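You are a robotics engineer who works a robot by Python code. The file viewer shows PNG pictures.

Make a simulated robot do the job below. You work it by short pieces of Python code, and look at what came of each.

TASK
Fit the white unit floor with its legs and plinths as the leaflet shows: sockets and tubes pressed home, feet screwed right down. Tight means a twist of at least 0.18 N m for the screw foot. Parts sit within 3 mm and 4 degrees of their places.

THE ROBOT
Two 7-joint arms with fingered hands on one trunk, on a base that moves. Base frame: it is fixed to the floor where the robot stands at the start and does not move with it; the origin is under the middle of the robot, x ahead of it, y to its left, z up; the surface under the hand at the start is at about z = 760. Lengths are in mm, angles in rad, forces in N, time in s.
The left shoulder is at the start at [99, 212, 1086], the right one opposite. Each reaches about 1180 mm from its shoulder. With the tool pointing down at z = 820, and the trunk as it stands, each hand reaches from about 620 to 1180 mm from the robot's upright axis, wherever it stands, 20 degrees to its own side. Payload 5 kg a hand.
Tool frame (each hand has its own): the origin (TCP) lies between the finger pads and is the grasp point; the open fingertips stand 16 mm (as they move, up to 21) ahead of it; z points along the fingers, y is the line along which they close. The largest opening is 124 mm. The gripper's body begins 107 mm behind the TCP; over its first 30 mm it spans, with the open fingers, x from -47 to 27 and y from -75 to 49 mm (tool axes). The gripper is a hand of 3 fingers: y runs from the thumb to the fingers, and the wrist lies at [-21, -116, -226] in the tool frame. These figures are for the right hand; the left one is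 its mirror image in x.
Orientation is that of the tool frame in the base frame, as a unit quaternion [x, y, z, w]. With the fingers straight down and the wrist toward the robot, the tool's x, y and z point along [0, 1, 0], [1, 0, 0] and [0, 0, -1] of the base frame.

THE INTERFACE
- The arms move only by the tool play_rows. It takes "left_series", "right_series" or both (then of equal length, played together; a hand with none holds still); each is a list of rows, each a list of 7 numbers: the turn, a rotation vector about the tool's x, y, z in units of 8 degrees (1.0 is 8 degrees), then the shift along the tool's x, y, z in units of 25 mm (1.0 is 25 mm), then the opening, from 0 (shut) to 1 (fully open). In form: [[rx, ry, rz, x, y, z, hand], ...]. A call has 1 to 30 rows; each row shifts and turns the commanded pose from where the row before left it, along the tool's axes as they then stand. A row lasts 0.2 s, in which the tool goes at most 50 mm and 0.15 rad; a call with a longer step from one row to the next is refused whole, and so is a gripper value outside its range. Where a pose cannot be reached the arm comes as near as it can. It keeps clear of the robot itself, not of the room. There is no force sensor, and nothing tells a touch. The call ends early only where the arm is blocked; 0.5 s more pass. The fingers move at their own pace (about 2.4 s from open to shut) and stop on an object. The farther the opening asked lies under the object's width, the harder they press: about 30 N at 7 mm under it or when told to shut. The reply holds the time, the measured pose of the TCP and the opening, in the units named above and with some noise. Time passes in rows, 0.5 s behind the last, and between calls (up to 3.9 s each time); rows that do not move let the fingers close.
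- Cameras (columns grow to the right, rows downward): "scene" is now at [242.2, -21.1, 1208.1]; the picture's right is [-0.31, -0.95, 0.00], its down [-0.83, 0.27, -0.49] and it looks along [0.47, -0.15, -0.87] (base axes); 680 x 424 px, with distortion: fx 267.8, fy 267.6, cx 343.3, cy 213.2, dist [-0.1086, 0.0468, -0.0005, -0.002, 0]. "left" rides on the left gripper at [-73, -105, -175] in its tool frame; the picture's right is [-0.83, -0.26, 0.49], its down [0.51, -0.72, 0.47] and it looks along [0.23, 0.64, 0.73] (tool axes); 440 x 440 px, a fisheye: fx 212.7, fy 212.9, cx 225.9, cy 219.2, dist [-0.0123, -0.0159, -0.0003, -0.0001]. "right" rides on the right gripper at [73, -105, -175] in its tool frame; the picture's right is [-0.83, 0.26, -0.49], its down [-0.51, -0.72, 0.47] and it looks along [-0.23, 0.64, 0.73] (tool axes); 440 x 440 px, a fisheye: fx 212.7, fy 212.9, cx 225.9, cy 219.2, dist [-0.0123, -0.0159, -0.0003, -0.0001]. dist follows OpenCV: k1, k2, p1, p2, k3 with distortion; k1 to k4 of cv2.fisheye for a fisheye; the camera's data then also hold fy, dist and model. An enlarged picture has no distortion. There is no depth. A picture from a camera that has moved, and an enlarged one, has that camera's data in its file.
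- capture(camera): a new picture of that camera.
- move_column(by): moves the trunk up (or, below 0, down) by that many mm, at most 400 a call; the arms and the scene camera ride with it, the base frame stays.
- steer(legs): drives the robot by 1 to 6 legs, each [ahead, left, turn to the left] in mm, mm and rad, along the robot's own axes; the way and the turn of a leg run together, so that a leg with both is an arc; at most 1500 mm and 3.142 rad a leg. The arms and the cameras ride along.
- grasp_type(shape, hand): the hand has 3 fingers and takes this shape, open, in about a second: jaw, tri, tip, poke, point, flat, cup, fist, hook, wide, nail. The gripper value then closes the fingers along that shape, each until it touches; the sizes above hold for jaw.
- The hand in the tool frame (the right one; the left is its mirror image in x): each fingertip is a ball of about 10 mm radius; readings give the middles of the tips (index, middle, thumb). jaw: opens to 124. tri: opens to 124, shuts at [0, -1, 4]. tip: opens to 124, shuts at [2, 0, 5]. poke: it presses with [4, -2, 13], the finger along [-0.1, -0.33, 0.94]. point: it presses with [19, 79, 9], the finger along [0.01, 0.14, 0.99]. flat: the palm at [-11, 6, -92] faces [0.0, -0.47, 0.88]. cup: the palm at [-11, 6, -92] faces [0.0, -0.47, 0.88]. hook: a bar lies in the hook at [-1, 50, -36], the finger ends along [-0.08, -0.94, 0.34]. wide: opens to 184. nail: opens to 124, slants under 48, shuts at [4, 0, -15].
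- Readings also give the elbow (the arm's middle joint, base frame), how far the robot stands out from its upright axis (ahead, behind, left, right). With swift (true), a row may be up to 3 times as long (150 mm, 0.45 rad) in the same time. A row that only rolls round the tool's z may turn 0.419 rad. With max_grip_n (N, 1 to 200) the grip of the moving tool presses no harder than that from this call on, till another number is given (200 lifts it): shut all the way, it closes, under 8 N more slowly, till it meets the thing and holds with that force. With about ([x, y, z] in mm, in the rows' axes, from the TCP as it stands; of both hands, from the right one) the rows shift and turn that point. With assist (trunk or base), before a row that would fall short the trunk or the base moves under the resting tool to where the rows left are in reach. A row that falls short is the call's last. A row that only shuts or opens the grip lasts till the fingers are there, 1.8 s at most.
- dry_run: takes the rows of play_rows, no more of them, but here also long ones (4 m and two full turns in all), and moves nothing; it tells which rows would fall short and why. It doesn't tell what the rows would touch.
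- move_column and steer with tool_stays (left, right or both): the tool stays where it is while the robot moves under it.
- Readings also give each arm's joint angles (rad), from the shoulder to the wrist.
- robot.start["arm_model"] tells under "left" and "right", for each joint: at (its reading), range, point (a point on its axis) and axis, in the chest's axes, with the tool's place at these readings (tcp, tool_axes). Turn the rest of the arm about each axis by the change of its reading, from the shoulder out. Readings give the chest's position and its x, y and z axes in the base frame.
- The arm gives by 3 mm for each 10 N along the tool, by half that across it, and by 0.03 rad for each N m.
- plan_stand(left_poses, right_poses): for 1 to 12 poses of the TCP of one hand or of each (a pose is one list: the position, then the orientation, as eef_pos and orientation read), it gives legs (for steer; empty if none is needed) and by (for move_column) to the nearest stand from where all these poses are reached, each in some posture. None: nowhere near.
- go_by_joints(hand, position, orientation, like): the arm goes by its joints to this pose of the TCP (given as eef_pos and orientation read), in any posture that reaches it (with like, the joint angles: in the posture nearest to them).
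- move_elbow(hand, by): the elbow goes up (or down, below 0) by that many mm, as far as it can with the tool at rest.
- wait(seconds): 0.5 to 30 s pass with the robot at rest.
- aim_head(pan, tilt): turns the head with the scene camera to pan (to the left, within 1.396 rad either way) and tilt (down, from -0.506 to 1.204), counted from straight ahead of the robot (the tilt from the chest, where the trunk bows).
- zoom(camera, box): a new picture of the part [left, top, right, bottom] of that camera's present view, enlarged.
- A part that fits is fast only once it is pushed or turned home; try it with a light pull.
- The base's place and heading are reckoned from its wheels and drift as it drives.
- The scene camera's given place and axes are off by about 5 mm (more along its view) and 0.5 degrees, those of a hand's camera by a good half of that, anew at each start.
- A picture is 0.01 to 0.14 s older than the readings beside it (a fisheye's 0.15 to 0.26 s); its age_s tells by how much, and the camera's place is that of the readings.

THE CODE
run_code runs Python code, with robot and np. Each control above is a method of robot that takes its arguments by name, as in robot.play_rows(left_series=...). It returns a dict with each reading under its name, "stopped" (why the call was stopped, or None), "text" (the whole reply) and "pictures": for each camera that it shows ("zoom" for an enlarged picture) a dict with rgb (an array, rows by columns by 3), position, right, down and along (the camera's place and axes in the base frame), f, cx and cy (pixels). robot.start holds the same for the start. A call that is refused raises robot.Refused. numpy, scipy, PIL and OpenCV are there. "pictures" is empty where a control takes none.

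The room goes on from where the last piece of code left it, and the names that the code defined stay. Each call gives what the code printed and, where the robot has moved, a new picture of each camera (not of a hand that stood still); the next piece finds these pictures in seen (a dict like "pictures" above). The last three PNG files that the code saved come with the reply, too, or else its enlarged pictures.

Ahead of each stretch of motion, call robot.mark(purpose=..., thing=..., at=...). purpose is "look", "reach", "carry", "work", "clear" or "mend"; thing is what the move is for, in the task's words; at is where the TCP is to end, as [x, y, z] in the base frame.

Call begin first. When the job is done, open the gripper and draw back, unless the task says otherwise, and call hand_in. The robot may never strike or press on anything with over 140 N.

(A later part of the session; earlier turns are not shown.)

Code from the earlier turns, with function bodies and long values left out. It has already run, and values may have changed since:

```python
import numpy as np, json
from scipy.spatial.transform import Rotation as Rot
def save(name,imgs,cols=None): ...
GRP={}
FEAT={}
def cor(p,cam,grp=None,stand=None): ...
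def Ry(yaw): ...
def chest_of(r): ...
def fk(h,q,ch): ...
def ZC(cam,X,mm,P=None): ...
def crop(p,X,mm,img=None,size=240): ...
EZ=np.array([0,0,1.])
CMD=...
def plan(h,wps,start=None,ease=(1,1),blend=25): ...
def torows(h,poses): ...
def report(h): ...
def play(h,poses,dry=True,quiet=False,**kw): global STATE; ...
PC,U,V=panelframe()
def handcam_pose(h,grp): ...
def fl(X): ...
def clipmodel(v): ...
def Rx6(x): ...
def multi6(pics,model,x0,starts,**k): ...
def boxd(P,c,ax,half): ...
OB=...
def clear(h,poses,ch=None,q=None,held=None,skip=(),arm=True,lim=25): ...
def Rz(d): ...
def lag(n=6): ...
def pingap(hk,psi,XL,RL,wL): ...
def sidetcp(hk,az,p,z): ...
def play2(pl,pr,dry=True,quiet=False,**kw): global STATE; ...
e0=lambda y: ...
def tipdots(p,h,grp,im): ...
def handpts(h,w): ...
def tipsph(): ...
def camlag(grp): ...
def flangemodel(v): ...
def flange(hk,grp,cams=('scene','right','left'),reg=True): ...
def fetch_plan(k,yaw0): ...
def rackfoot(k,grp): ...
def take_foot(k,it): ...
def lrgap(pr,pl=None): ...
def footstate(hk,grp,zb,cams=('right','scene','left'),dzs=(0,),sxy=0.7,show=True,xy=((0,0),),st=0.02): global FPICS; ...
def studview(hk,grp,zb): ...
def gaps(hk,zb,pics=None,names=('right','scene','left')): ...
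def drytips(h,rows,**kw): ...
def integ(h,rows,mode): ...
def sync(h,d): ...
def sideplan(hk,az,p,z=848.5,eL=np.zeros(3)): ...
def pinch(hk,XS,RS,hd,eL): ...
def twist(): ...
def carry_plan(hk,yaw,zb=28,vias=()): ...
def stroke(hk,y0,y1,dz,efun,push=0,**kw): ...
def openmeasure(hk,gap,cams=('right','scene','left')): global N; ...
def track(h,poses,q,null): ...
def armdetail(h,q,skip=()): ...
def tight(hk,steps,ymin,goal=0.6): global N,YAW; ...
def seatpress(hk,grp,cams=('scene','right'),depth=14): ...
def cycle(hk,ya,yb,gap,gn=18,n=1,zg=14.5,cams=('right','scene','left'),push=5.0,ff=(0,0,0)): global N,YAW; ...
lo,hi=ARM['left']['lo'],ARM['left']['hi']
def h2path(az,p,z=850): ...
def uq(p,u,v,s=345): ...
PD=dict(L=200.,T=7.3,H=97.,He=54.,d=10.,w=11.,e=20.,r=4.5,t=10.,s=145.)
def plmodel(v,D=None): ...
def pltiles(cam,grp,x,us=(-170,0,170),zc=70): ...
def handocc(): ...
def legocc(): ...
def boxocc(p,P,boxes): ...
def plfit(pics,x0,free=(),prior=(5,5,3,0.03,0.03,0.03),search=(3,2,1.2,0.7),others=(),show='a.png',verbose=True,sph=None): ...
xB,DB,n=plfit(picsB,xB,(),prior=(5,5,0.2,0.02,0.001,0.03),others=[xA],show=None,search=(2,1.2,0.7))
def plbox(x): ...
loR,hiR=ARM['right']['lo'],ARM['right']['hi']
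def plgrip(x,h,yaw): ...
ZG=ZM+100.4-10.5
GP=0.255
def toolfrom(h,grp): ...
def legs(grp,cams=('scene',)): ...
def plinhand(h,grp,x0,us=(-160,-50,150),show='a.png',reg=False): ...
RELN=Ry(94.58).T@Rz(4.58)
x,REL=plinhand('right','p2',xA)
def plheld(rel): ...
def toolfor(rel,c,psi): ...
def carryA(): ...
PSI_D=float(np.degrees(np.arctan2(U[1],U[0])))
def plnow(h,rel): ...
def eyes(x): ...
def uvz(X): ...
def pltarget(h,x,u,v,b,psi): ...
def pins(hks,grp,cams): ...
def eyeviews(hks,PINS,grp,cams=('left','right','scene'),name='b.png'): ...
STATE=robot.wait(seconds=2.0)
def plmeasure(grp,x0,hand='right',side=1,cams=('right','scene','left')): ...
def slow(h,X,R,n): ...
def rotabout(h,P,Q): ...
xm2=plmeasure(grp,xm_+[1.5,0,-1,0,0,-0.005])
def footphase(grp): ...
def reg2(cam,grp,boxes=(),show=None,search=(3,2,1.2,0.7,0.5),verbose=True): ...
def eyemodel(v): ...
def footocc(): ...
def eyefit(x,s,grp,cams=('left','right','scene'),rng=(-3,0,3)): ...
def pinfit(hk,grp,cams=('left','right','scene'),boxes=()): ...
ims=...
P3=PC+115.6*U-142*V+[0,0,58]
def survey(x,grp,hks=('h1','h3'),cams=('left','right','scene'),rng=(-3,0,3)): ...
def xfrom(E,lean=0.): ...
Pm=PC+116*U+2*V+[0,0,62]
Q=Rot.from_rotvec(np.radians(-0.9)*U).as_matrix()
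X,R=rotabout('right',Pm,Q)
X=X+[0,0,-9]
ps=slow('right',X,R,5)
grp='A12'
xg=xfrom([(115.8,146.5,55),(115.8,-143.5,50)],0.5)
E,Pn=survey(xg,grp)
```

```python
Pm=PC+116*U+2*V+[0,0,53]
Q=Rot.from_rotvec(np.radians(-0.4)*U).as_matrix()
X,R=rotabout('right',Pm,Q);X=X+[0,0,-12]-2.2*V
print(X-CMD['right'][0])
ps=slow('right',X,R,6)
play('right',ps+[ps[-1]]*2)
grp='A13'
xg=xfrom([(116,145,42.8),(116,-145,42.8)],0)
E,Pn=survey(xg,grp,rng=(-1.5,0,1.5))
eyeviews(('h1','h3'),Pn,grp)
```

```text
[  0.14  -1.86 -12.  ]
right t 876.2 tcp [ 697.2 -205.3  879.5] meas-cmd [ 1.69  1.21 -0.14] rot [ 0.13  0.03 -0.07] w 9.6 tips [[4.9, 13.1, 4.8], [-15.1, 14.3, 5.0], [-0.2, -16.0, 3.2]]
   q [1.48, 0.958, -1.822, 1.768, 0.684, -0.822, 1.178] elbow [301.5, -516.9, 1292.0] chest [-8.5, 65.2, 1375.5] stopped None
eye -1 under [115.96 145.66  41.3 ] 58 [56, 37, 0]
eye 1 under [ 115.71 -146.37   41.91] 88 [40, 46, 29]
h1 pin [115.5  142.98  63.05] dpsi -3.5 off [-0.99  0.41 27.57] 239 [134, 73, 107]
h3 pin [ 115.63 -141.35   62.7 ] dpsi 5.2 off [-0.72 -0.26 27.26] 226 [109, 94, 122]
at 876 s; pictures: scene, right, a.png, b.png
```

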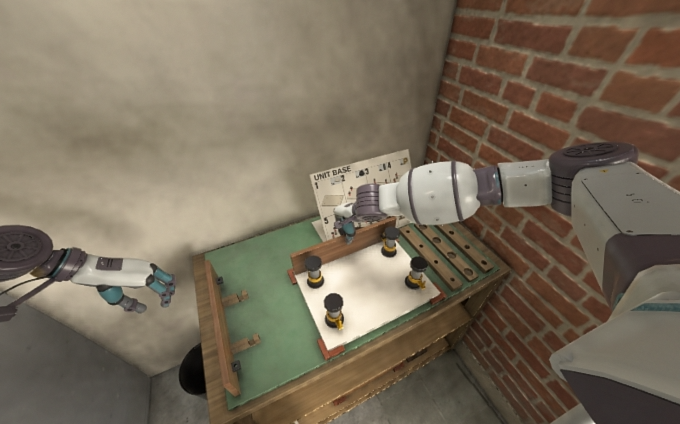

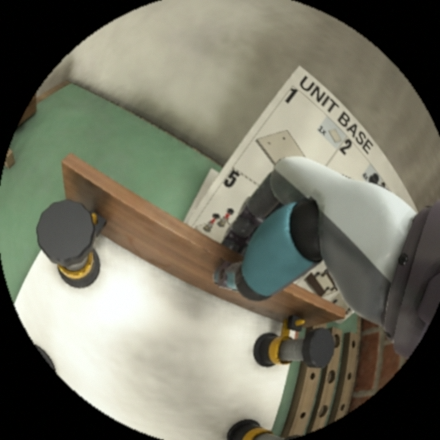

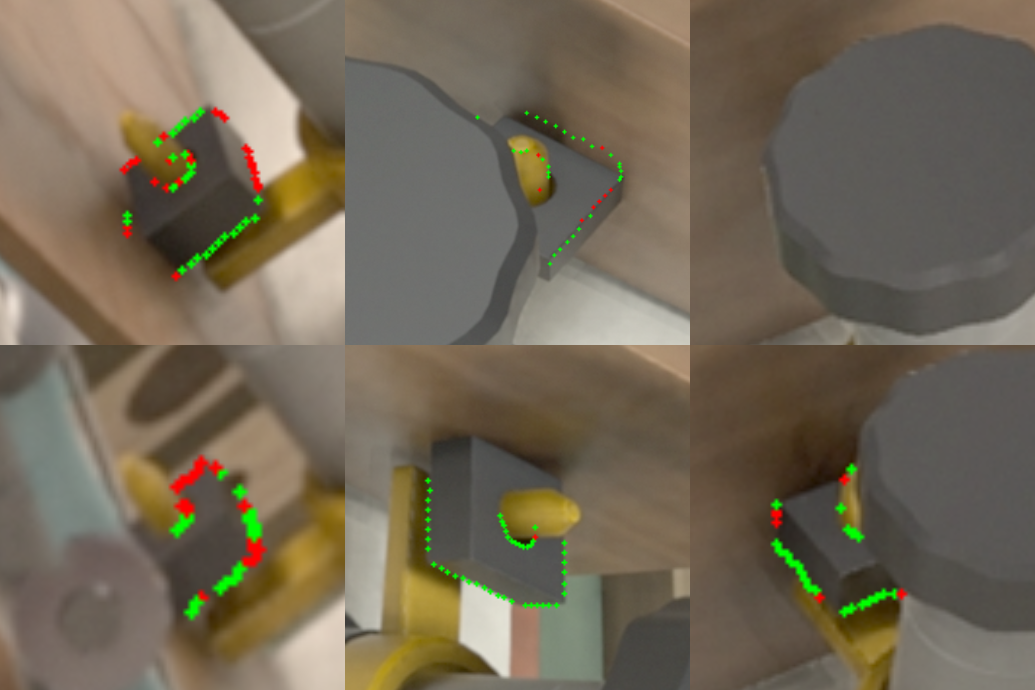

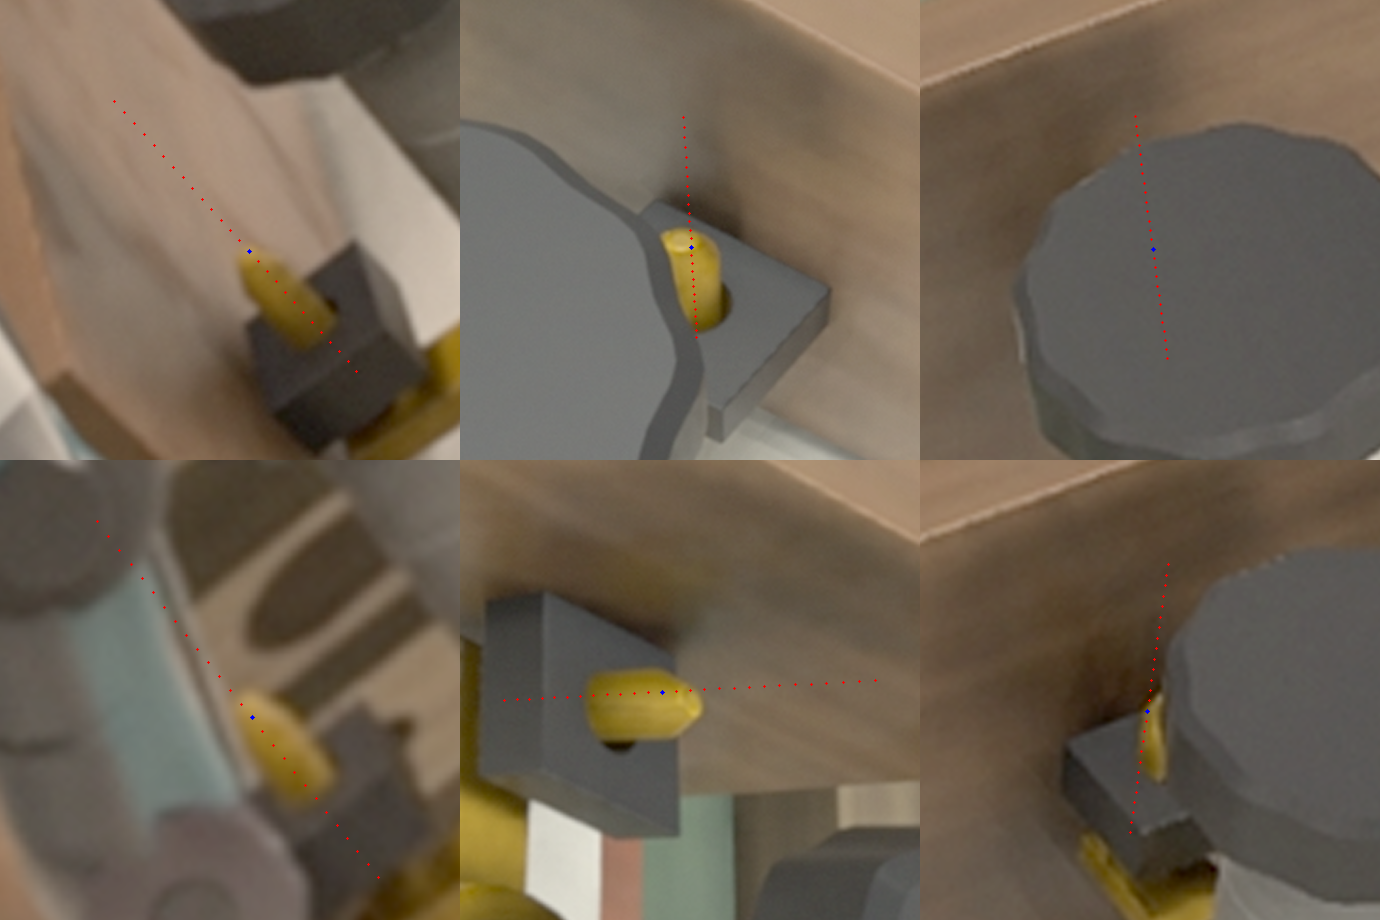

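```python
def plm2(grp,x0,tiles,free=()):
    pics=sum([pltiles(cam,grp,x0,us,zc=50) for cam,us in tiles.items()],[])
    x,_,n=max((plfit(pics,x0+[0,0,dz,0,0,0],(),prior=(3,3,3,0.02,0.02,0.02),search=(2,1.2,0.7),show=None,verbose=False) for dz in (-1,0,1)),key=lambda o:o[2])
    x,D,n=plfit(pics,x,free,prior=(3,3,3,0.02,0.02,0.02),search=(1,0.7))
    print('plinth uvz',uvz(x[:3]),'dpsi %.2f'%((np.degrees(x[5])-PSI_D+90+90)%180-90),[uvz(e) for e in eyes(x)]);return x
xAs=plm2(grp,xg,{'scene':(-160,0,160),'right':(-160,-60,150),'left':(-150,)})
```

```text
plinth [ 697.12 -206.2   791.55] [ -0.64  -1.18 -85.85] inl 796 of 999 {}
plinth uvz [134.51   0.14   0.9 ] dpsi -0.29 [array([116.58, 145.76,  41.3 ]), array([ 115.07, -144.22,   44.98])]
at 876 s; pictures: a.png
```

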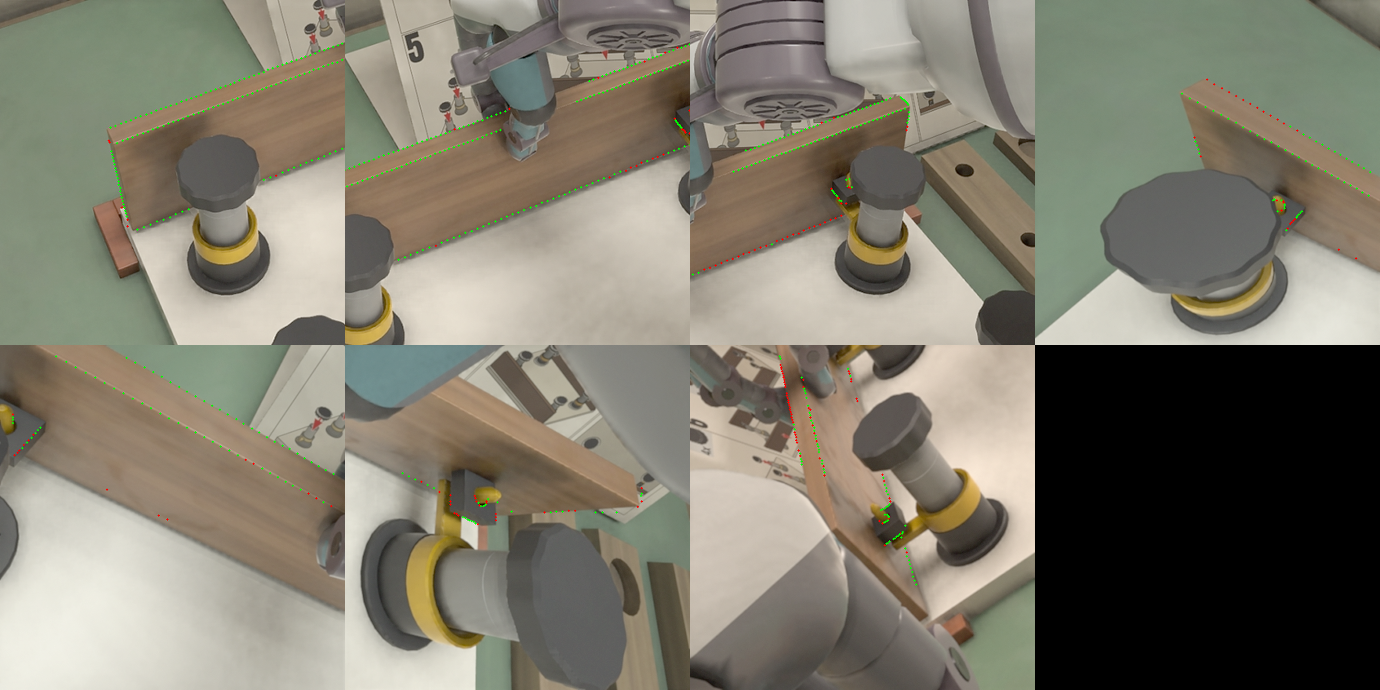

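```python
print(list(OB.keys()) if isinstance(OB,dict) else OB)
print(xB,ZG,GP,REL,RELN)
report('left')
```

```text
['leaflet', 'brick', 'back', 'table', 'cabinet', 'plB', 'h1', 'h2', 'h3', 'h4']
[576.6  236.79 772.82   0.01   0.     0.08] 862.5 0.255 (array([-1.85,  0.06, 89.06]), array([[-1.  ,  0.  , -0.  ],
       [ 0.  ,  1.  , -0.01],
       [ 0.  , -0.01, -1.  ]])) [[-1.  0.  0.]
 [ 0.  1.  0.]
 [ 0.  0. -1.]]
left t 876.2 tcp [576.2 344.9 984.2] meas-cmd [ 1.2 -0.1 -0.8] rot [-0.11 -0.12 -0.37] w 30.2 tips [[-8.2, 25.2, 4.6], [15.8, 24.5, 5.7], [-0.3, -27.0, 4.4]]
   q [1.606, 1.147, -1.77, 1.803, 2.047, -0.901, -1.108] elbow [237.8, 700.0, 1338.1] chest [-8.5, 65.2, 1375.5] stopped None
at 876 s; pictures: none, as the robot has not moved
```

```python
pics=pltiles('scene',grp,xB,(-160,0,160),zc=50)+pltiles('left',grp,xB,(-150,-60,60,150),zc=50)
xB2,_,n=plfit(pics,xB,(),prior=(3,3,0.5,0.01,0.01,0.02),search=(2,1.2,0.7))
print(xB[:3],np.degrees(xB[3:]))
ims=[];PNr=[]
for hk in ('h2','h4'): e,im=pinfit(hk,grp,('left','scene'));ims+=im;PNr.append(e)
save('b.png',ims,4)
OB['plA']=plbox(xAs)
ch=chest_of(STATE)
X0,R0,_=CMD['right']
for yaw,Xp in ((85,(635,-430,955)),(75,(640,-450,955)),(70,(640,-460,950))):
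    pr=plan('right',[(X0+[0,0,55],None,0.3,25),(Xp,yaw,0.3,40)],start=[X0,R0,0.3],blend=15)
    print(yaw,len(pr));clear('right',pr[2:],lim=45)
    qs=track('right',pr,np.array(STATE['right_joint angles']),0);print('  null0',qs[-1],fk('right',qs[-1],ch)[2][3],armdetail('right',qs[-1]),np.minimum(qs[-1]-loR,hiR-qs[-1]))
    print('  cam',np.array(Xp)+Ry(yaw)@[73,-105,-175])
```

```text
plinth [576.32 237.01 772.71] [0.56 0.24 4.6 ] inl 683 of 812 {}
[576.6  236.79 772.82] [0.6  0.11 4.6 ]
h2 pin [-115.35  145.93   63.91] dpsi -0.3 off [ 0.77  0.64 28.05] 218 [145, 147]
h4 pin [-117.66 -143.64   64.  ] dpsi -1.5 off [-1.19  0.01 28.46] 215 [115, 171]
85 15
clear {'h3': (35.2, 5, 'hand', 16), 'plA': (30.6, 0, 'hand', 0)} margin 0.64 ikerr 0.0 q end [ 1.44  1.17 -1.59  1.31  2.22 -1.2  -1.57] elbow [ 223.49 -572.44 1310.93]
  null0 [ 1.54  1.16 -1.74  1.31  2.28 -1.16 -1.6 ] [ 228.74 -571.8  1326.97] {} [1.42 1.4  0.83 1.21 0.58 0.84 1.4 ]
  cam [ 553.13 -528.24 1130.  ]
75 14
clear {'h3': (35.6, 4, 'hand', 16), 'plA': (30.4, 0, 'hand', 0)} margin 0.64 ikerr 0.0 q end [ 1.45  1.2  -1.61  1.31  2.23 -1.1  -1.46] elbow [ 208.77 -580.05 1315.23]
  null0 [ 1.54  1.2  -1.74  1.31  2.29 -1.07 -1.49] [ 213.51 -579.49 1329.31] {} [1.42 1.37 0.82 1.2  0.58 0.94 1.51]
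  cam [ 542.31 -532.53 1130.  ]
70 13
clear {'h3': (32.6, 4, 'hand', 16), 'plA': (30.0, 2, 'hand', 0)} margin 0.63 ikerr 0.0 q end [ 1.45  1.22 -1.62  1.32  2.23 -1.04 -1.41] elbow [ 200.61 -583.87 1316.78]
  null0 [ 1.54  1.22 -1.75  1.32  2.29 -1.02 -1.43] [ 205.03 -583.35 1329.34] {} [1.43 1.35 0.82 1.19 0.58 0.99 1.57]
  cam [ 535.49 -533.7  1125.  ]
at 876 s; pictures: a.png, b.png
```

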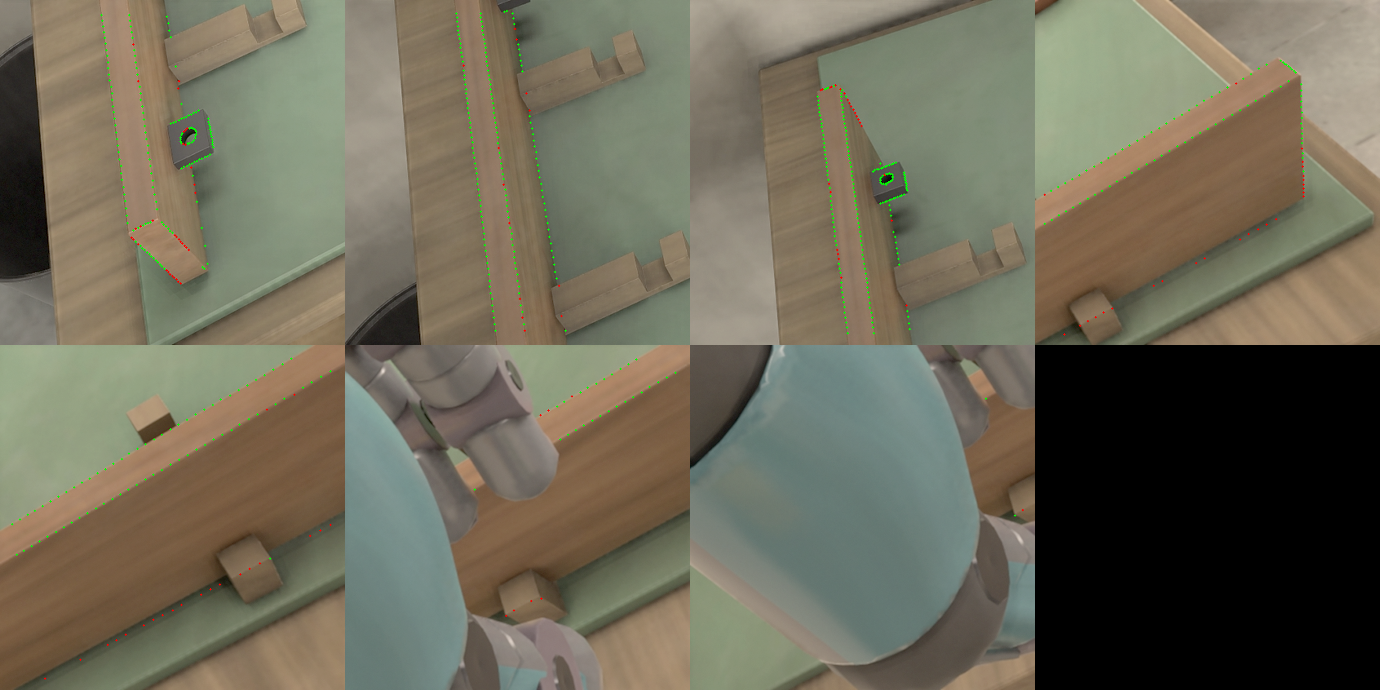

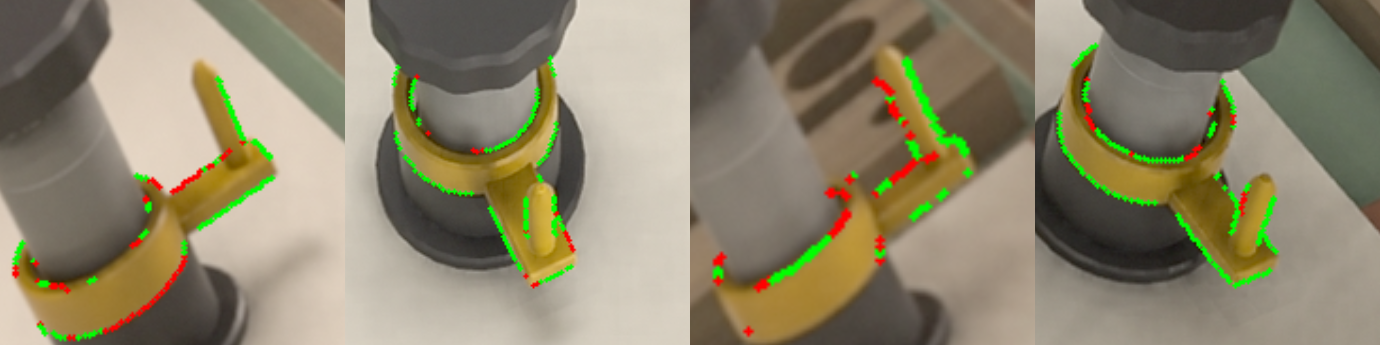

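```python
pt,Rt_=handcam_pose('left',grp);print('left true-cmd',pt-CMD['left'][0],np.degrees(Rot.from_matrix(Rt_@CMD['left'][1].T).as_rotvec()))
X0,R0,_=CMD['right']
robot.mark(purpose='work',thing='far plinth',at=fl(X0-[0,0,1.5]))
play('right',[(X0-[0,0,1.5],R0,0.0)]*2,quiet=True)
robot.mark(purpose='clear',thing='far plinth',at=fl(X0+[0,0,45]))
play('right',[(X0-[0,0,1.5],R0,0.3)],quiet=True)
grp='A14'
for c in ('left','right','scene'): reg2(c,grp,[xAs],verbose=False)
xAs=plm2(grp,xAs,{'scene':(-160,0,160),'right':(-160,-60,150),'left':(-150,)})
report('right')
```

```text
left true-cmd [ 0.16 -1.15 -0.66] [-0.07  0.04 -0.37]
plinth [ 696.47 -206.06  789.01] [ -0.82  -1.85 -86.06] inl 627 of 882 {}
plinth uvz [133.87   0.33  -1.64] dpsi -0.50 [array([116.02, 146.18,  37.98]), array([ 113.4 , -143.77,   42.78])]
right t 878.3 tcp [ 697.8 -205.2  877.7] meas-cmd [ 2.29  1.31 -0.44] rot [0.05 0.11 0.01] w 39.4 tips [[7.7, 27.7, 3.5], [-16.1, 27.9, 4.4], [0.4, -30.1, 3.2]]
   q [1.477, 0.958, -1.822, 1.766, 0.682, -0.82, 1.18] elbow [303.0, -518.1, 1288.1] chest [-9.0, 65.4, 1375.5] stopped None
at 878 s; pictures: scene, right, a.png
```

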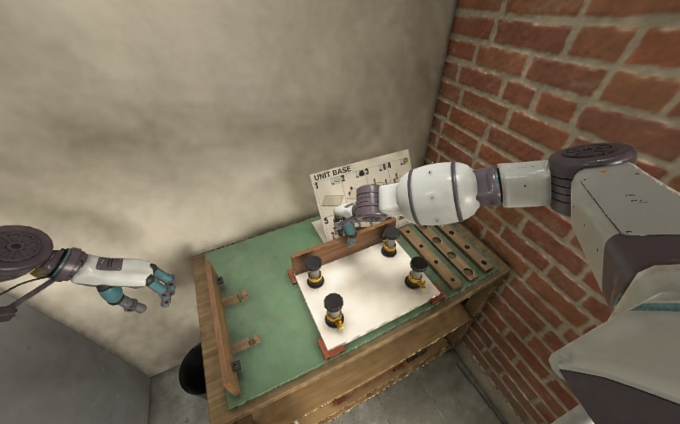

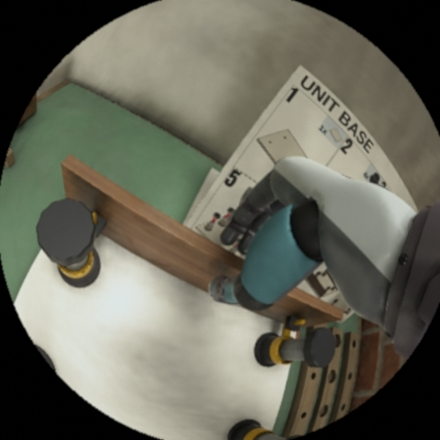

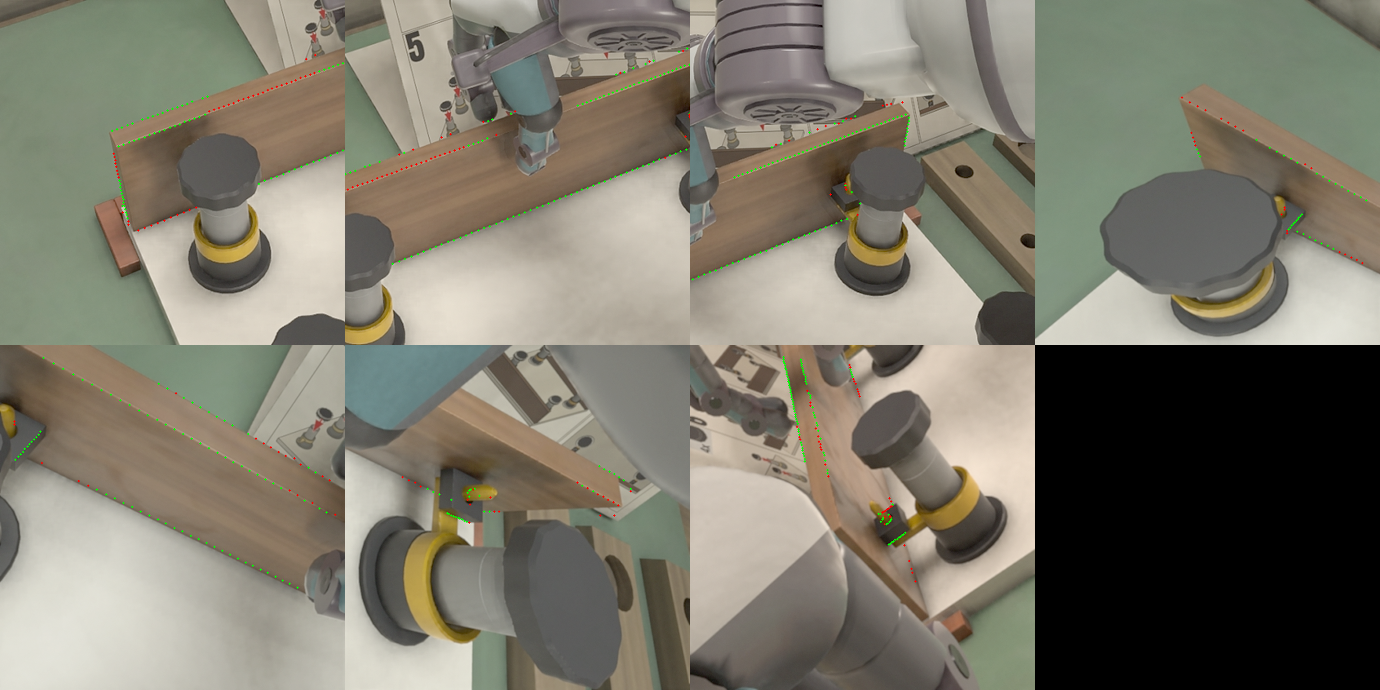

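```python
def plm3(grp,x0,tiles,free=(),dzs=(-4,-2,0,2),rolls=(-0.6,0,0.6),leans=(-1,0,1)):
    pics=sum([pltiles(cam,grp,x0,us,zc=50) for cam,us in tiles.items()],[])
    R_=[plfit(pics,x0+[0,0,dz,np.radians(a),np.radians(b),0],(),prior=(3,3,3,0.02,0.02,0.02),search=(2,1.2,0.7),show=None,verbose=False) for dz in dzs for a in rolls for b in leans]
    R_.sort(key=lambda o:-o[2])
    for r in R_[:3]: print('  ',r[2],uvz(r[0][:3]),np.degrees(r[0][3:]))
    x,D,n=plfit(pics,R_[0][0],free,prior=(3,3,3,0.02,0.02,0.02),search=(1,0.7))
    print('plinth uvz',uvz(x[:3]),'dpsi %.2f'%((np.degrees(x[5])-PSI_D+90+90)%180-90),[uvz(e) for e in eyes(x)]);return x
xn=np.r_[PC+134*U,0,0,np.radians(PSI_D-90)]
xAs=plm3(grp,xn,{'scene':(-160,0,160),'right':(-160,-60,150),'left':(-150,)},dzs=(-3,0,2),rolls=(0,),leans=(-1,0,1))
eyeviews(('h1','h3'),[(116,145),(116,-145)],grp)
```

```text
948 [136.58  -1.13  -5.46] [  0.24  -2.17 -85.48]
   679 [132.16   0.11   0.39] [  0.43  -1.49 -85.27]
   649 [134.53   0.87  -2.83] [ -0.33  -1.77 -85.64]
plinth [ 699.31 -207.34  785.14] [  0.23  -2.17 -85.48] inl 940 of 1115 {}
plinth uvz [136.61  -1.17  -5.51] dpsi 0.08 [array([116.96, 143.76,  36.53]), array([ 117.35, -146.24,   36.23])]
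at 878 s; pictures: a.png, b.png
```

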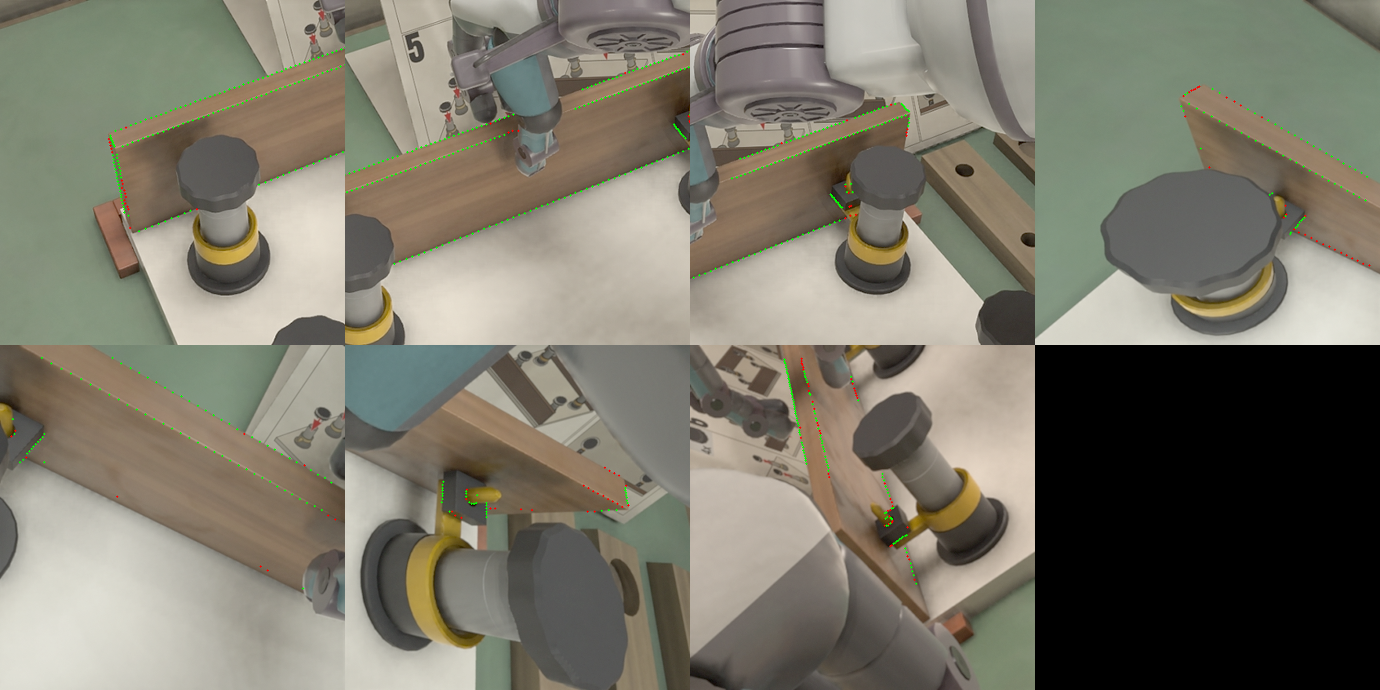

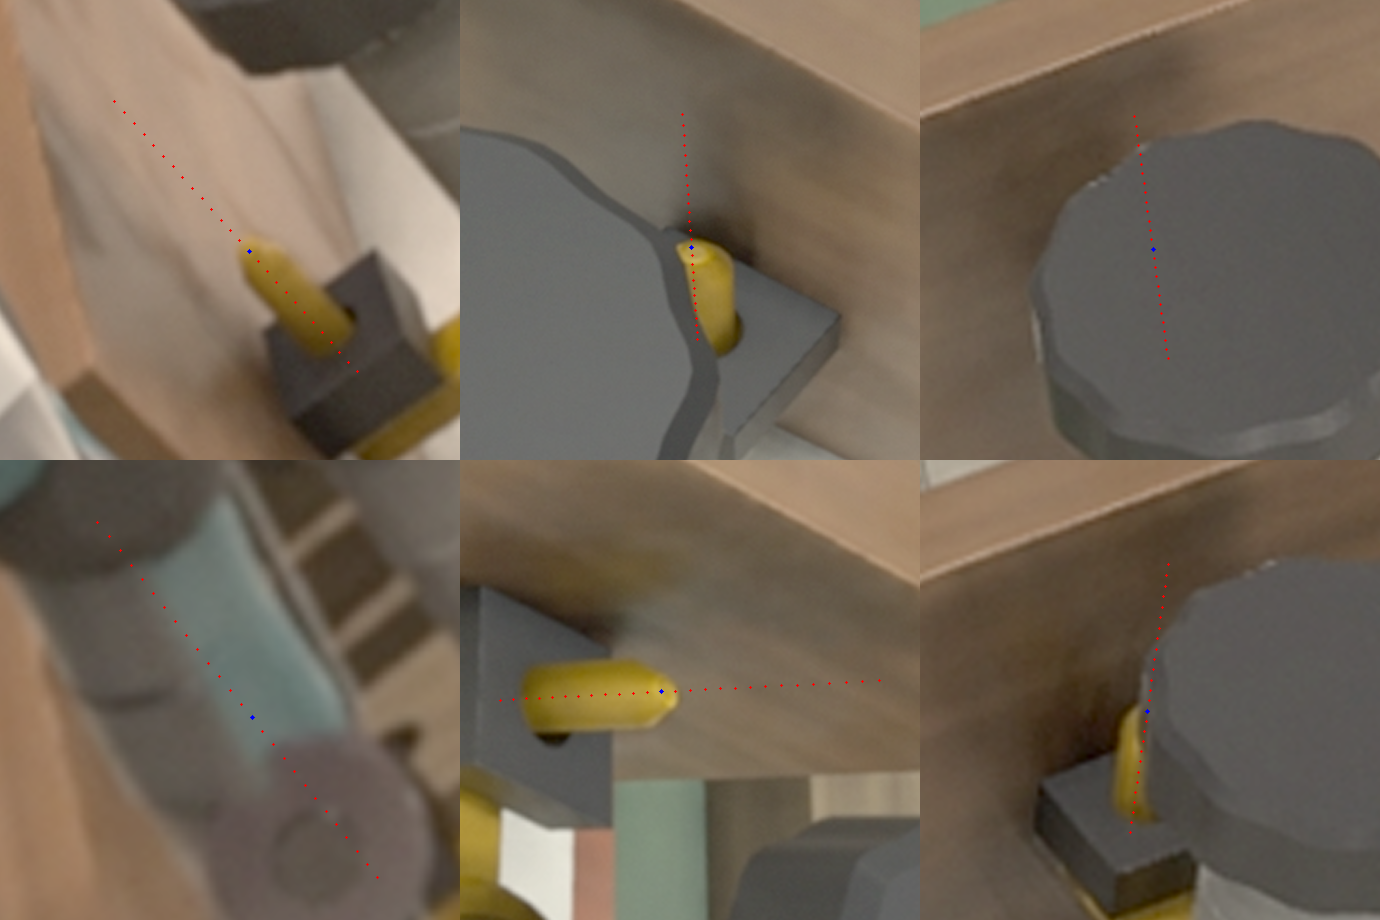

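```python
PD0=dict(PD)
picsB=pltiles('scene',grp,xB2,(-160,0,160),zc=50)+pltiles('left',grp,xB2,(-170,-110,-60,150),zc=30)
picsA=sum([pltiles(cam,grp,xAs,us,zc=40) for cam,us in {'scene':(-160,0,160),'right':(-160,-60,60,150),'left':(-170,)}.items()],[])
for db in (0,2,4,5,6,7,8,10):
    PD.update(H=PD0['H']-db,He=PD0['He']-db)
    xb_,D,nb=plfit(picsB,xB2+[0,0,db,0,0,0],(),prior=(3,3,3,0.02,0.02,0.02),search=(1.5,1,0.7),show=None,verbose=False)
    o=max((plfit(picsA,np.r_[PC+(134.3+0.8*l)*U-1*V+[0,0,-5.5+db],0,np.radians(-l),xAs[5]],(),prior=(3,3,3,0.02,0.02,0.02),search=(1.5,1,0.7),show=None,verbose=False) for l in (-1,0,1,2)),key=lambda o:o[2])
    print(db,'B',nb,xb_[:3],np.degrees(xb_[3:]),'| A',o[2],uvz(o[0][:3]),np.degrees(o[0][3:]))
PD.update(PD0)
```

```text
0 B 710 [576.19 236.9  772.85] [0.55 0.23 4.61] | A 965 [136.65  -1.18  -5.65] [  0.22  -2.16 -85.53]
2 B 762 [576.28 236.78 774.7 ] [0.49 0.25 4.61] | A 962 [135.17  -1.1   -3.77] [  0.17  -1.32 -85.52]
4 B 693 [576.19 236.25 776.82] [0.19 0.22 4.6 ] | A 1006 [133.89  -1.11  -2.01] [  0.09  -0.53 -85.55]
5 B 785 [576.11 235.89 777.97] [-0.01  0.19  4.59] | A 943 [135.38  -1.13  -0.81] [  0.18  -1.46 -85.51]
6 B 747 [576.22 236.15 778.78] [0.14 0.2  4.59] | A 944 [134.67  -1.12   0.13] [  0.14  -1.04 -85.52]
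7 B 740 [576.27 236.82 779.77] [0.56 0.21 4.61] | A 980 [133.91  -1.08   1.1 ] [  0.11  -0.6  -85.53]
8 B 683 [576.33 237.25 780.71] [0.84 0.23 4.62] | A 958 [133.25  -1.07   1.91] [  0.09  -0.12 -85.51]
10 B 664 [576.21 236.31 782.8 ] [0.25 0.21 4.61] | A 839 [135.91  -1.15   4.3 ] [  0.2   -1.92 -85.54]
at 878 s; pictures: 5702_zoom.png, 5703_zoom.png, 5705_zoom.png
```

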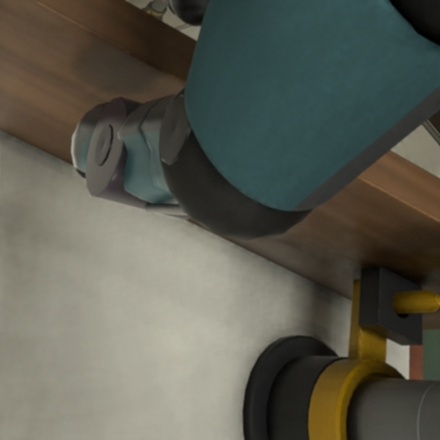

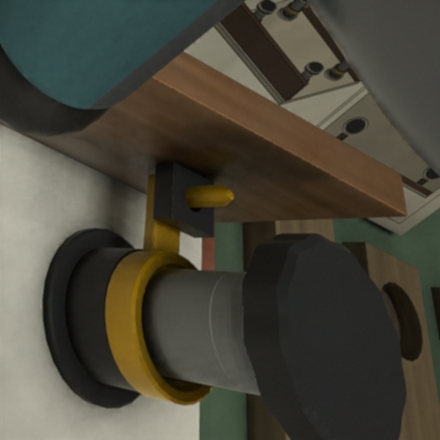

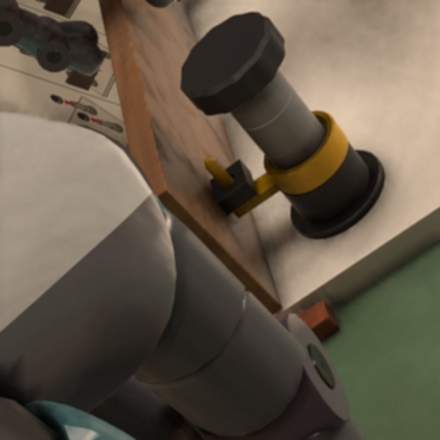

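```python
PD.update(H=95.0,He=46.9)
def plbox(x):
    Rm=Rx6(x);c=x[:3]+Rm@[0,0,47.5];e=[x[:3]+Rm@[s*145,-17.5,42.1] for s in (1,-1)]
    return lambda P:np.minimum.reduce([boxd(P,c,Rm.T,[200,7.3,47.6])]+[boxd(P,k,Rm.T,[11,10.5,5]) for k in e])
def plheld(rel):
    P=[[u_,0,z] for u_ in np.linspace(-193,193,28) for z in (7,34,61,88)]+[[s*145+a,-18+b,42] for s in (1,-1) for a in (-5,5) for b in (-4,4)]
    return rel[0]+np.array(P)@rel[1].T,np.r_[np.full(112,8.),np.full(8,7.5)]
xB,_,n=plfit(picsB,xB2+[0,0,5.4,0,0,0],(),prior=(3,3,3,0.02,0.02,0.02),search=(1.5,1,0.7),show=None)
xAs=np.r_[PC+134.3*U-1.1*V,0,0,xAs[5]];OB['plA']=plbox(xAs);OB['plB']=plbox(xB)
X0,R0,_=CMD['right']
XPR=np.array([635,-430,950.])
pr=plan('right',[(X0+[0,0,55],None,0.3,25),(XPR,85,0.3,40)],blend=15)
yawB=np.degrees(xB[5])-90;XG=plgrip(xB,'left',yawB)+[0,0.6,0.5];print(XG,yawB)
pl=plan('left',[(XG+[0,0,52],yawB+0.3,GP,30),(XG+[0,0,18],None,GP,15),(XG,None,GP,9)],blend=25)
print(len(pl),len(pr),lrgap(pr,pl))
clear('left',pl[:-3],lim=40);qs=track('left',pl,np.array(STATE['left_joint angles']),0);print(qs[-1],fk('left',qs[-1],ch)[2][3],armdetail('left',qs[-1]))
print(robot.dry_run(right_series=torows('right',pr))['text'][:300])
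print(robot.dry_run(left_series=torows('left',pl))['text'][:300])
```

```text
plinth [576.17 235.95 778.26] [0.02 0.2  4.58] inl 797 of 902 {}
[574.37 236.41 863.  ] -85.41685909078566
10 15 [369, 349, 340, 353, 373, 407, 419, 432, 445, 460, 475, 491, 508, 526, 535]
clear {'plB': (10.2, 6, 'hand', 8)} margin 0.69 ikerr 0.0 q end [ 1.44  0.96 -1.76  1.78  1.85 -0.72 -0.92] elbow [ 301.14  648.05 1282.  ]
[ 1.47  0.93 -1.85  1.75  1.9  -0.65 -0.97] [ 311.62  640.61 1285.25] {}
every row is in reach
right fingertips at the last pose, as now bent (base frame): [[631.0, -400.0, 946.0], [655.0, -402.0, 945.0], [634.0, -458.0, 948.0]]
every row is in reach
left fingertips at the last pose, as now bent (base frame): [[569.0, 211.0, 858.0], [592.0, 213.0, 858.0], [573.0, 262.0, 859.0]]
at 878 s; pictures: scene
```

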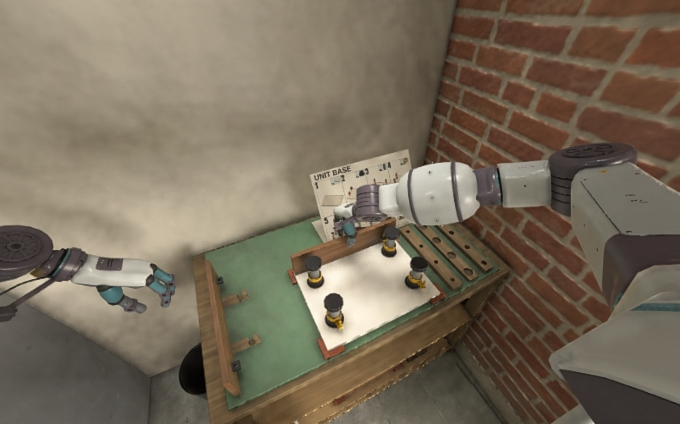

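```python
play('right',pr[:3],quiet=True)
robot.mark(purpose='reach',thing='near plinth',at=fl(XG))
pl2=plan('left',[(XG+[0,0,52],yawB+0.3,GP,24),(XG+[0,0,18],None,GP,14),(XG,None,GP,9)],blend=25)
play2(pl2+[pl2[-1]],pr[3:])
grp='B1';GRP['left',grp]=np.zeros(6)
pics=pltiles('left',grp,xB,(-170,-110,-60,150),zc=40)
xl,_,n=plfit(pics,xB,(),prior=(3,3,3,0.01,0.01,0.02),search=(2.5,1.5,1,0.7))
pt,Rt_=handcam_pose('left',grp);print('in tool',Rt_.T@(xl[:3]-pt),np.degrees(Rot.from_matrix(Rt_.T@Rx6(xl)).as_euler('xyz')))
```

```text
left t 882.2 tcp [574.6 235.8 864.6] meas-cmd [ 0.23 -0.61  1.6 ] rot [-0.12  0.11 -0.3 ] w 30.1 tips [[-8.2, 25.2, 4.6], [15.8, 24.5, 5.7], [-0.3, -27.0, 4.4]]
   q [1.47, 0.932, -1.84, 1.751, 1.895, -0.667, -0.972] elbow [311.9, 641.8, 1280.8] chest [-8.5, 67.5, 1375.3] stopped None
right t 882.2 tcp [ 638.  -430.4  950.3] meas-cmd [ 3.  -0.4  0.3] rot [0.23 0.1  0.19] w 39.6 tips [[7.7, 27.7, 3.5], [-16.1, 27.9, 4.4], [0.4, -30.1, 3.2]]
   q [1.536, 1.155, -1.73, 1.288, 2.285, -1.173, -1.611] elbow [233.8, -569.8, 1320.3] chest [-8.5, 67.5, 1375.3] stopped None
plinth [575.17 236.67 778.03] [ 0.1  -0.44  4.7 ] inl 342 of 356 {}
in tool [ 1.6  -0.74 85.98] [-179.89    0.5    -0.22]
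at 882 s; pictures: scene, right, left, a.png
```

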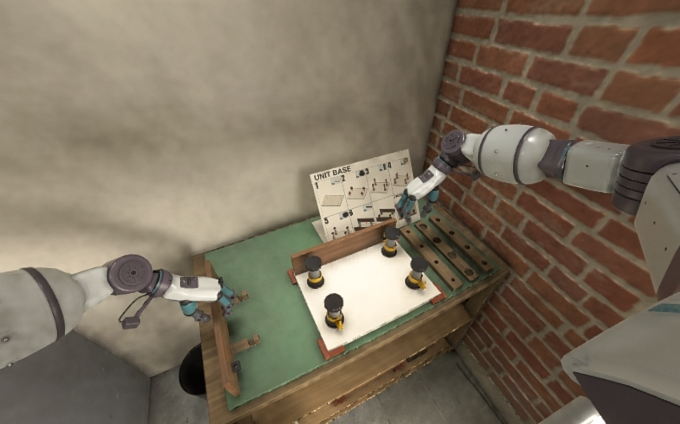

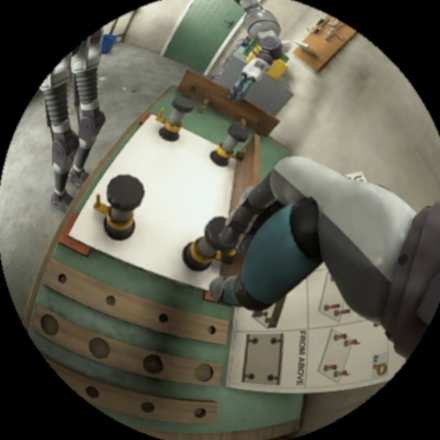

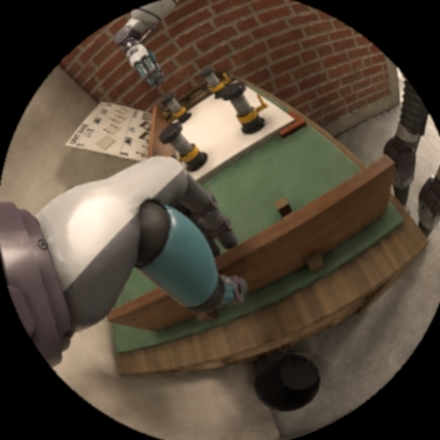

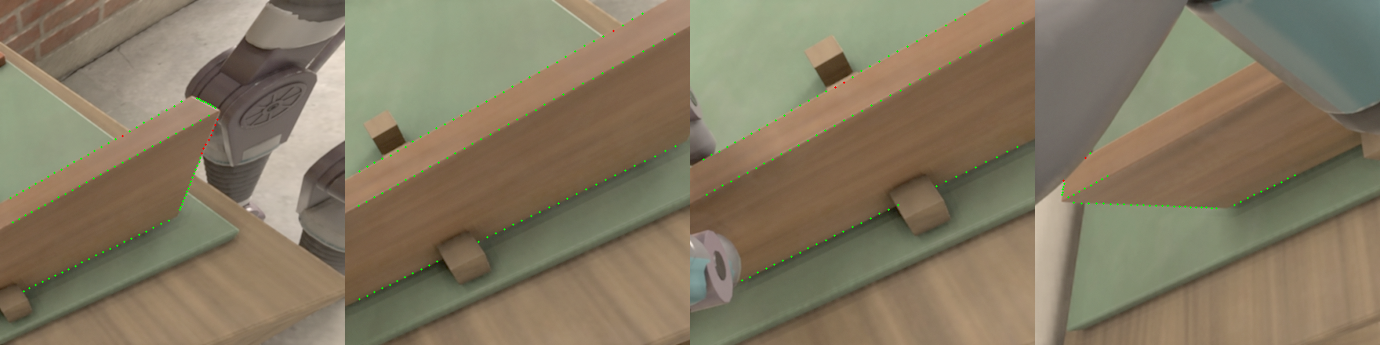

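```python
for c in ('right','scene','left'): reg2(c,grp,[xAs,xB],verbose=True)
ims=[];PNr=[]
for hk in ('h2','h4'): e,im=pinfit(hk,grp,('left','right','scene'));ims+=im;PNr.append(e)
save('b.png',ims,3)
xAs=plm3(grp,xAs,{'scene':(-160,0,160),'right':(-150,),'left':(-150,)},dzs=(0,),rolls=(0,),leans=(-1,0,1))
RELB=(np.array([1.8,0,84.5]),np.diag([1.,-1,-1]))
del OB['plB']
ch=chest_of(STATE)
XG2=XG-[0,0,1.5]
cN=PC-134.3*U+1.0*V
Xh,Rh=toolfor(RELB,cN-12*U+[0,0,60],PSI_D+90);print(Xh,np.degrees(np.arctan2(Rh[1,1],Rh[0,1])))
Xs,Rs=toolfor(RELB,cN,PSI_D+90)
pc=plan('left',[(XG2+[0,0,35],None,0,12),((520,190,965),-62,0,32),((400,-40,990),-2,0,38),(Xh+[-15,15,35],Rh,0,35),(Xh,Rh,0,15)],start=[XG2,CMD['left'][1],0],blend=45)
print(len(pc));clear('left',pc[3:],held=plheld(RELB),lim=45)
qs=track('left',pc+[(Xs,Rs,0)],np.array(STATE['left_joint angles']),0)
for q in qs[::3]+qs[-2:]: print(q,fk('left',q,ch)[2][3],armdetail('left',q),np.minimum(q-lo,hi-q).min())
print(lrgap([CMD['right']],pc))
```

```text
reg2 right [ 0.86 -0.32 -0.32] [0.03 0.34 0.05] {'h1fl': (50, 50), 'h1ft': (128, 114), 'h2fl': (50, 47), 'h2ft': (114, 103), 'h3fl': (47, 43), 'h3ft': (84, 71), 'h4fl': (50, 49), 'h4ft': (160, 116)}
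reg2 scene [-0.33 -0.69  0.5 ] [-0.05 -0.03 -0.07] {'h1fl': (50, 50), 'h1ft': (170, 153), 'h2fl': (41, 37), 'h2ft': (176, 174), 'h3fl': (50, 47), 'h3ft': (165, 127), 'h4fl': (48, 47), 'h4ft': (173, 143)}
reg2 left [-1.97 -0.51  0.93] [-0.03  0.2  -0.21] {'h1fl': (34, 13), 'h1ft': (123, 116), 'h2fl': (50, 50), 'h2ft': (106, 98), 'h3fl': (40, 40), 'h3ft': (76, 61), 'h4fl': (17, 17), 'h4ft': (93, 61)}
h2 pin [-115.82  143.97   63.53] dpsi 2.6 off [ 0.57  0.62 28.02] 272 [146, 119, 132]
h4 pin [-117.05 -144.32   63.18] dpsi -1.6 off [-0.74 -0.6  27.4 ] 305 [132, 110, 172]
   949 [133.04  -1.29  -0.87] [  0.07   0.23 -85.52]
   949 [133.04  -1.3   -0.87] [  0.06   0.23 -85.52]
   883 [133.02  -1.34  -0.86] [  0.02   0.34 -85.51]
plinth [ 695.77 -207.75  789.77] [  0.06   0.23 -85.52] inl 946 of 1105 {}
plinth uvz [133.05  -1.3   -0.88] dpsi 0.04 [array([115.23, 143.64,  36.6 ]), array([ 115.45, -146.36,   36.18])]
[ 417.22 -228.88  935.15] 4.440315788780931
24
clear {'h2': (15.0, 20, 'held', 148), 'h4': (14.9, 20, 'held', 152)} margin 0.06 ikerr 0.0 q end [ 1.3  -0.08 -1.73  1.85  0.54 -1.86  1.95] elbow [ 439.97  203.67 1170.77]
[ 1.48  0.93 -1.84  1.76  1.89 -0.66 -0.96] [ 311.23  643.25 1285.08] {} 0.7239735035471693
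[ 1.55  0.97 -1.87  1.86  1.81 -0.65 -0.78] [ 303.82  654.06 1309.02] {} 0.6568239063585448
[ 1.66  1.   -1.94  2.14  1.17 -0.6   0.21] [ 294.94  664.72 1340.45] {} 0.3740547000624712
[ 1.51  0.88 -1.79  2.32  0.66 -0.97  1.01] [ 333.99  625.11 1292.88] {} 0.19389028124060914
[ 1.4   0.6  -1.72  2.38  0.5  -1.48  1.5 ] [ 401.95  521.93 1236.08] {} 0.1326625493921183
[ 1.32  0.29 -1.66  2.29  0.51 -1.89  1.84] [ 439.85  381.97 1182.93] {} 0.11559844420984633
[ 1.28  0.06 -1.65  2.08  0.52 -1.95  1.89] [ 443.12  271.22 1163.62] {} 0.05365689770035198
[ 1.26 -0.07 -1.67  1.9   0.5  -1.93  1.9 ] [ 432.9   210.75 1154.01] {} 0.08095547452347285
[ 1.2  -0.06 -1.75  1.77  0.43 -1.78  1.9 ] [ 419.29  213.28 1128.81] {} 0.22248190511382226
[ 1.25 -0.08 -1.69  1.85  0.48 -1.89  1.9 ] [ 429.65  206.93 1149.04] {} 0.12109857022489234
[ 1.2  -0.06 -1.75  1.77  0.43 -1.78  1.9 ] [ 419.29  213.28 1128.81] {} 0.22248190511382226
[535, 534, 531, 524, 513, 501, 486, 468, 447, 427, 408, 390, 374, 359, 344, 323, 296, 269, 242, 219, 202, 191, 184, 180]
at 882 s; pictures: b.png, a.png
```

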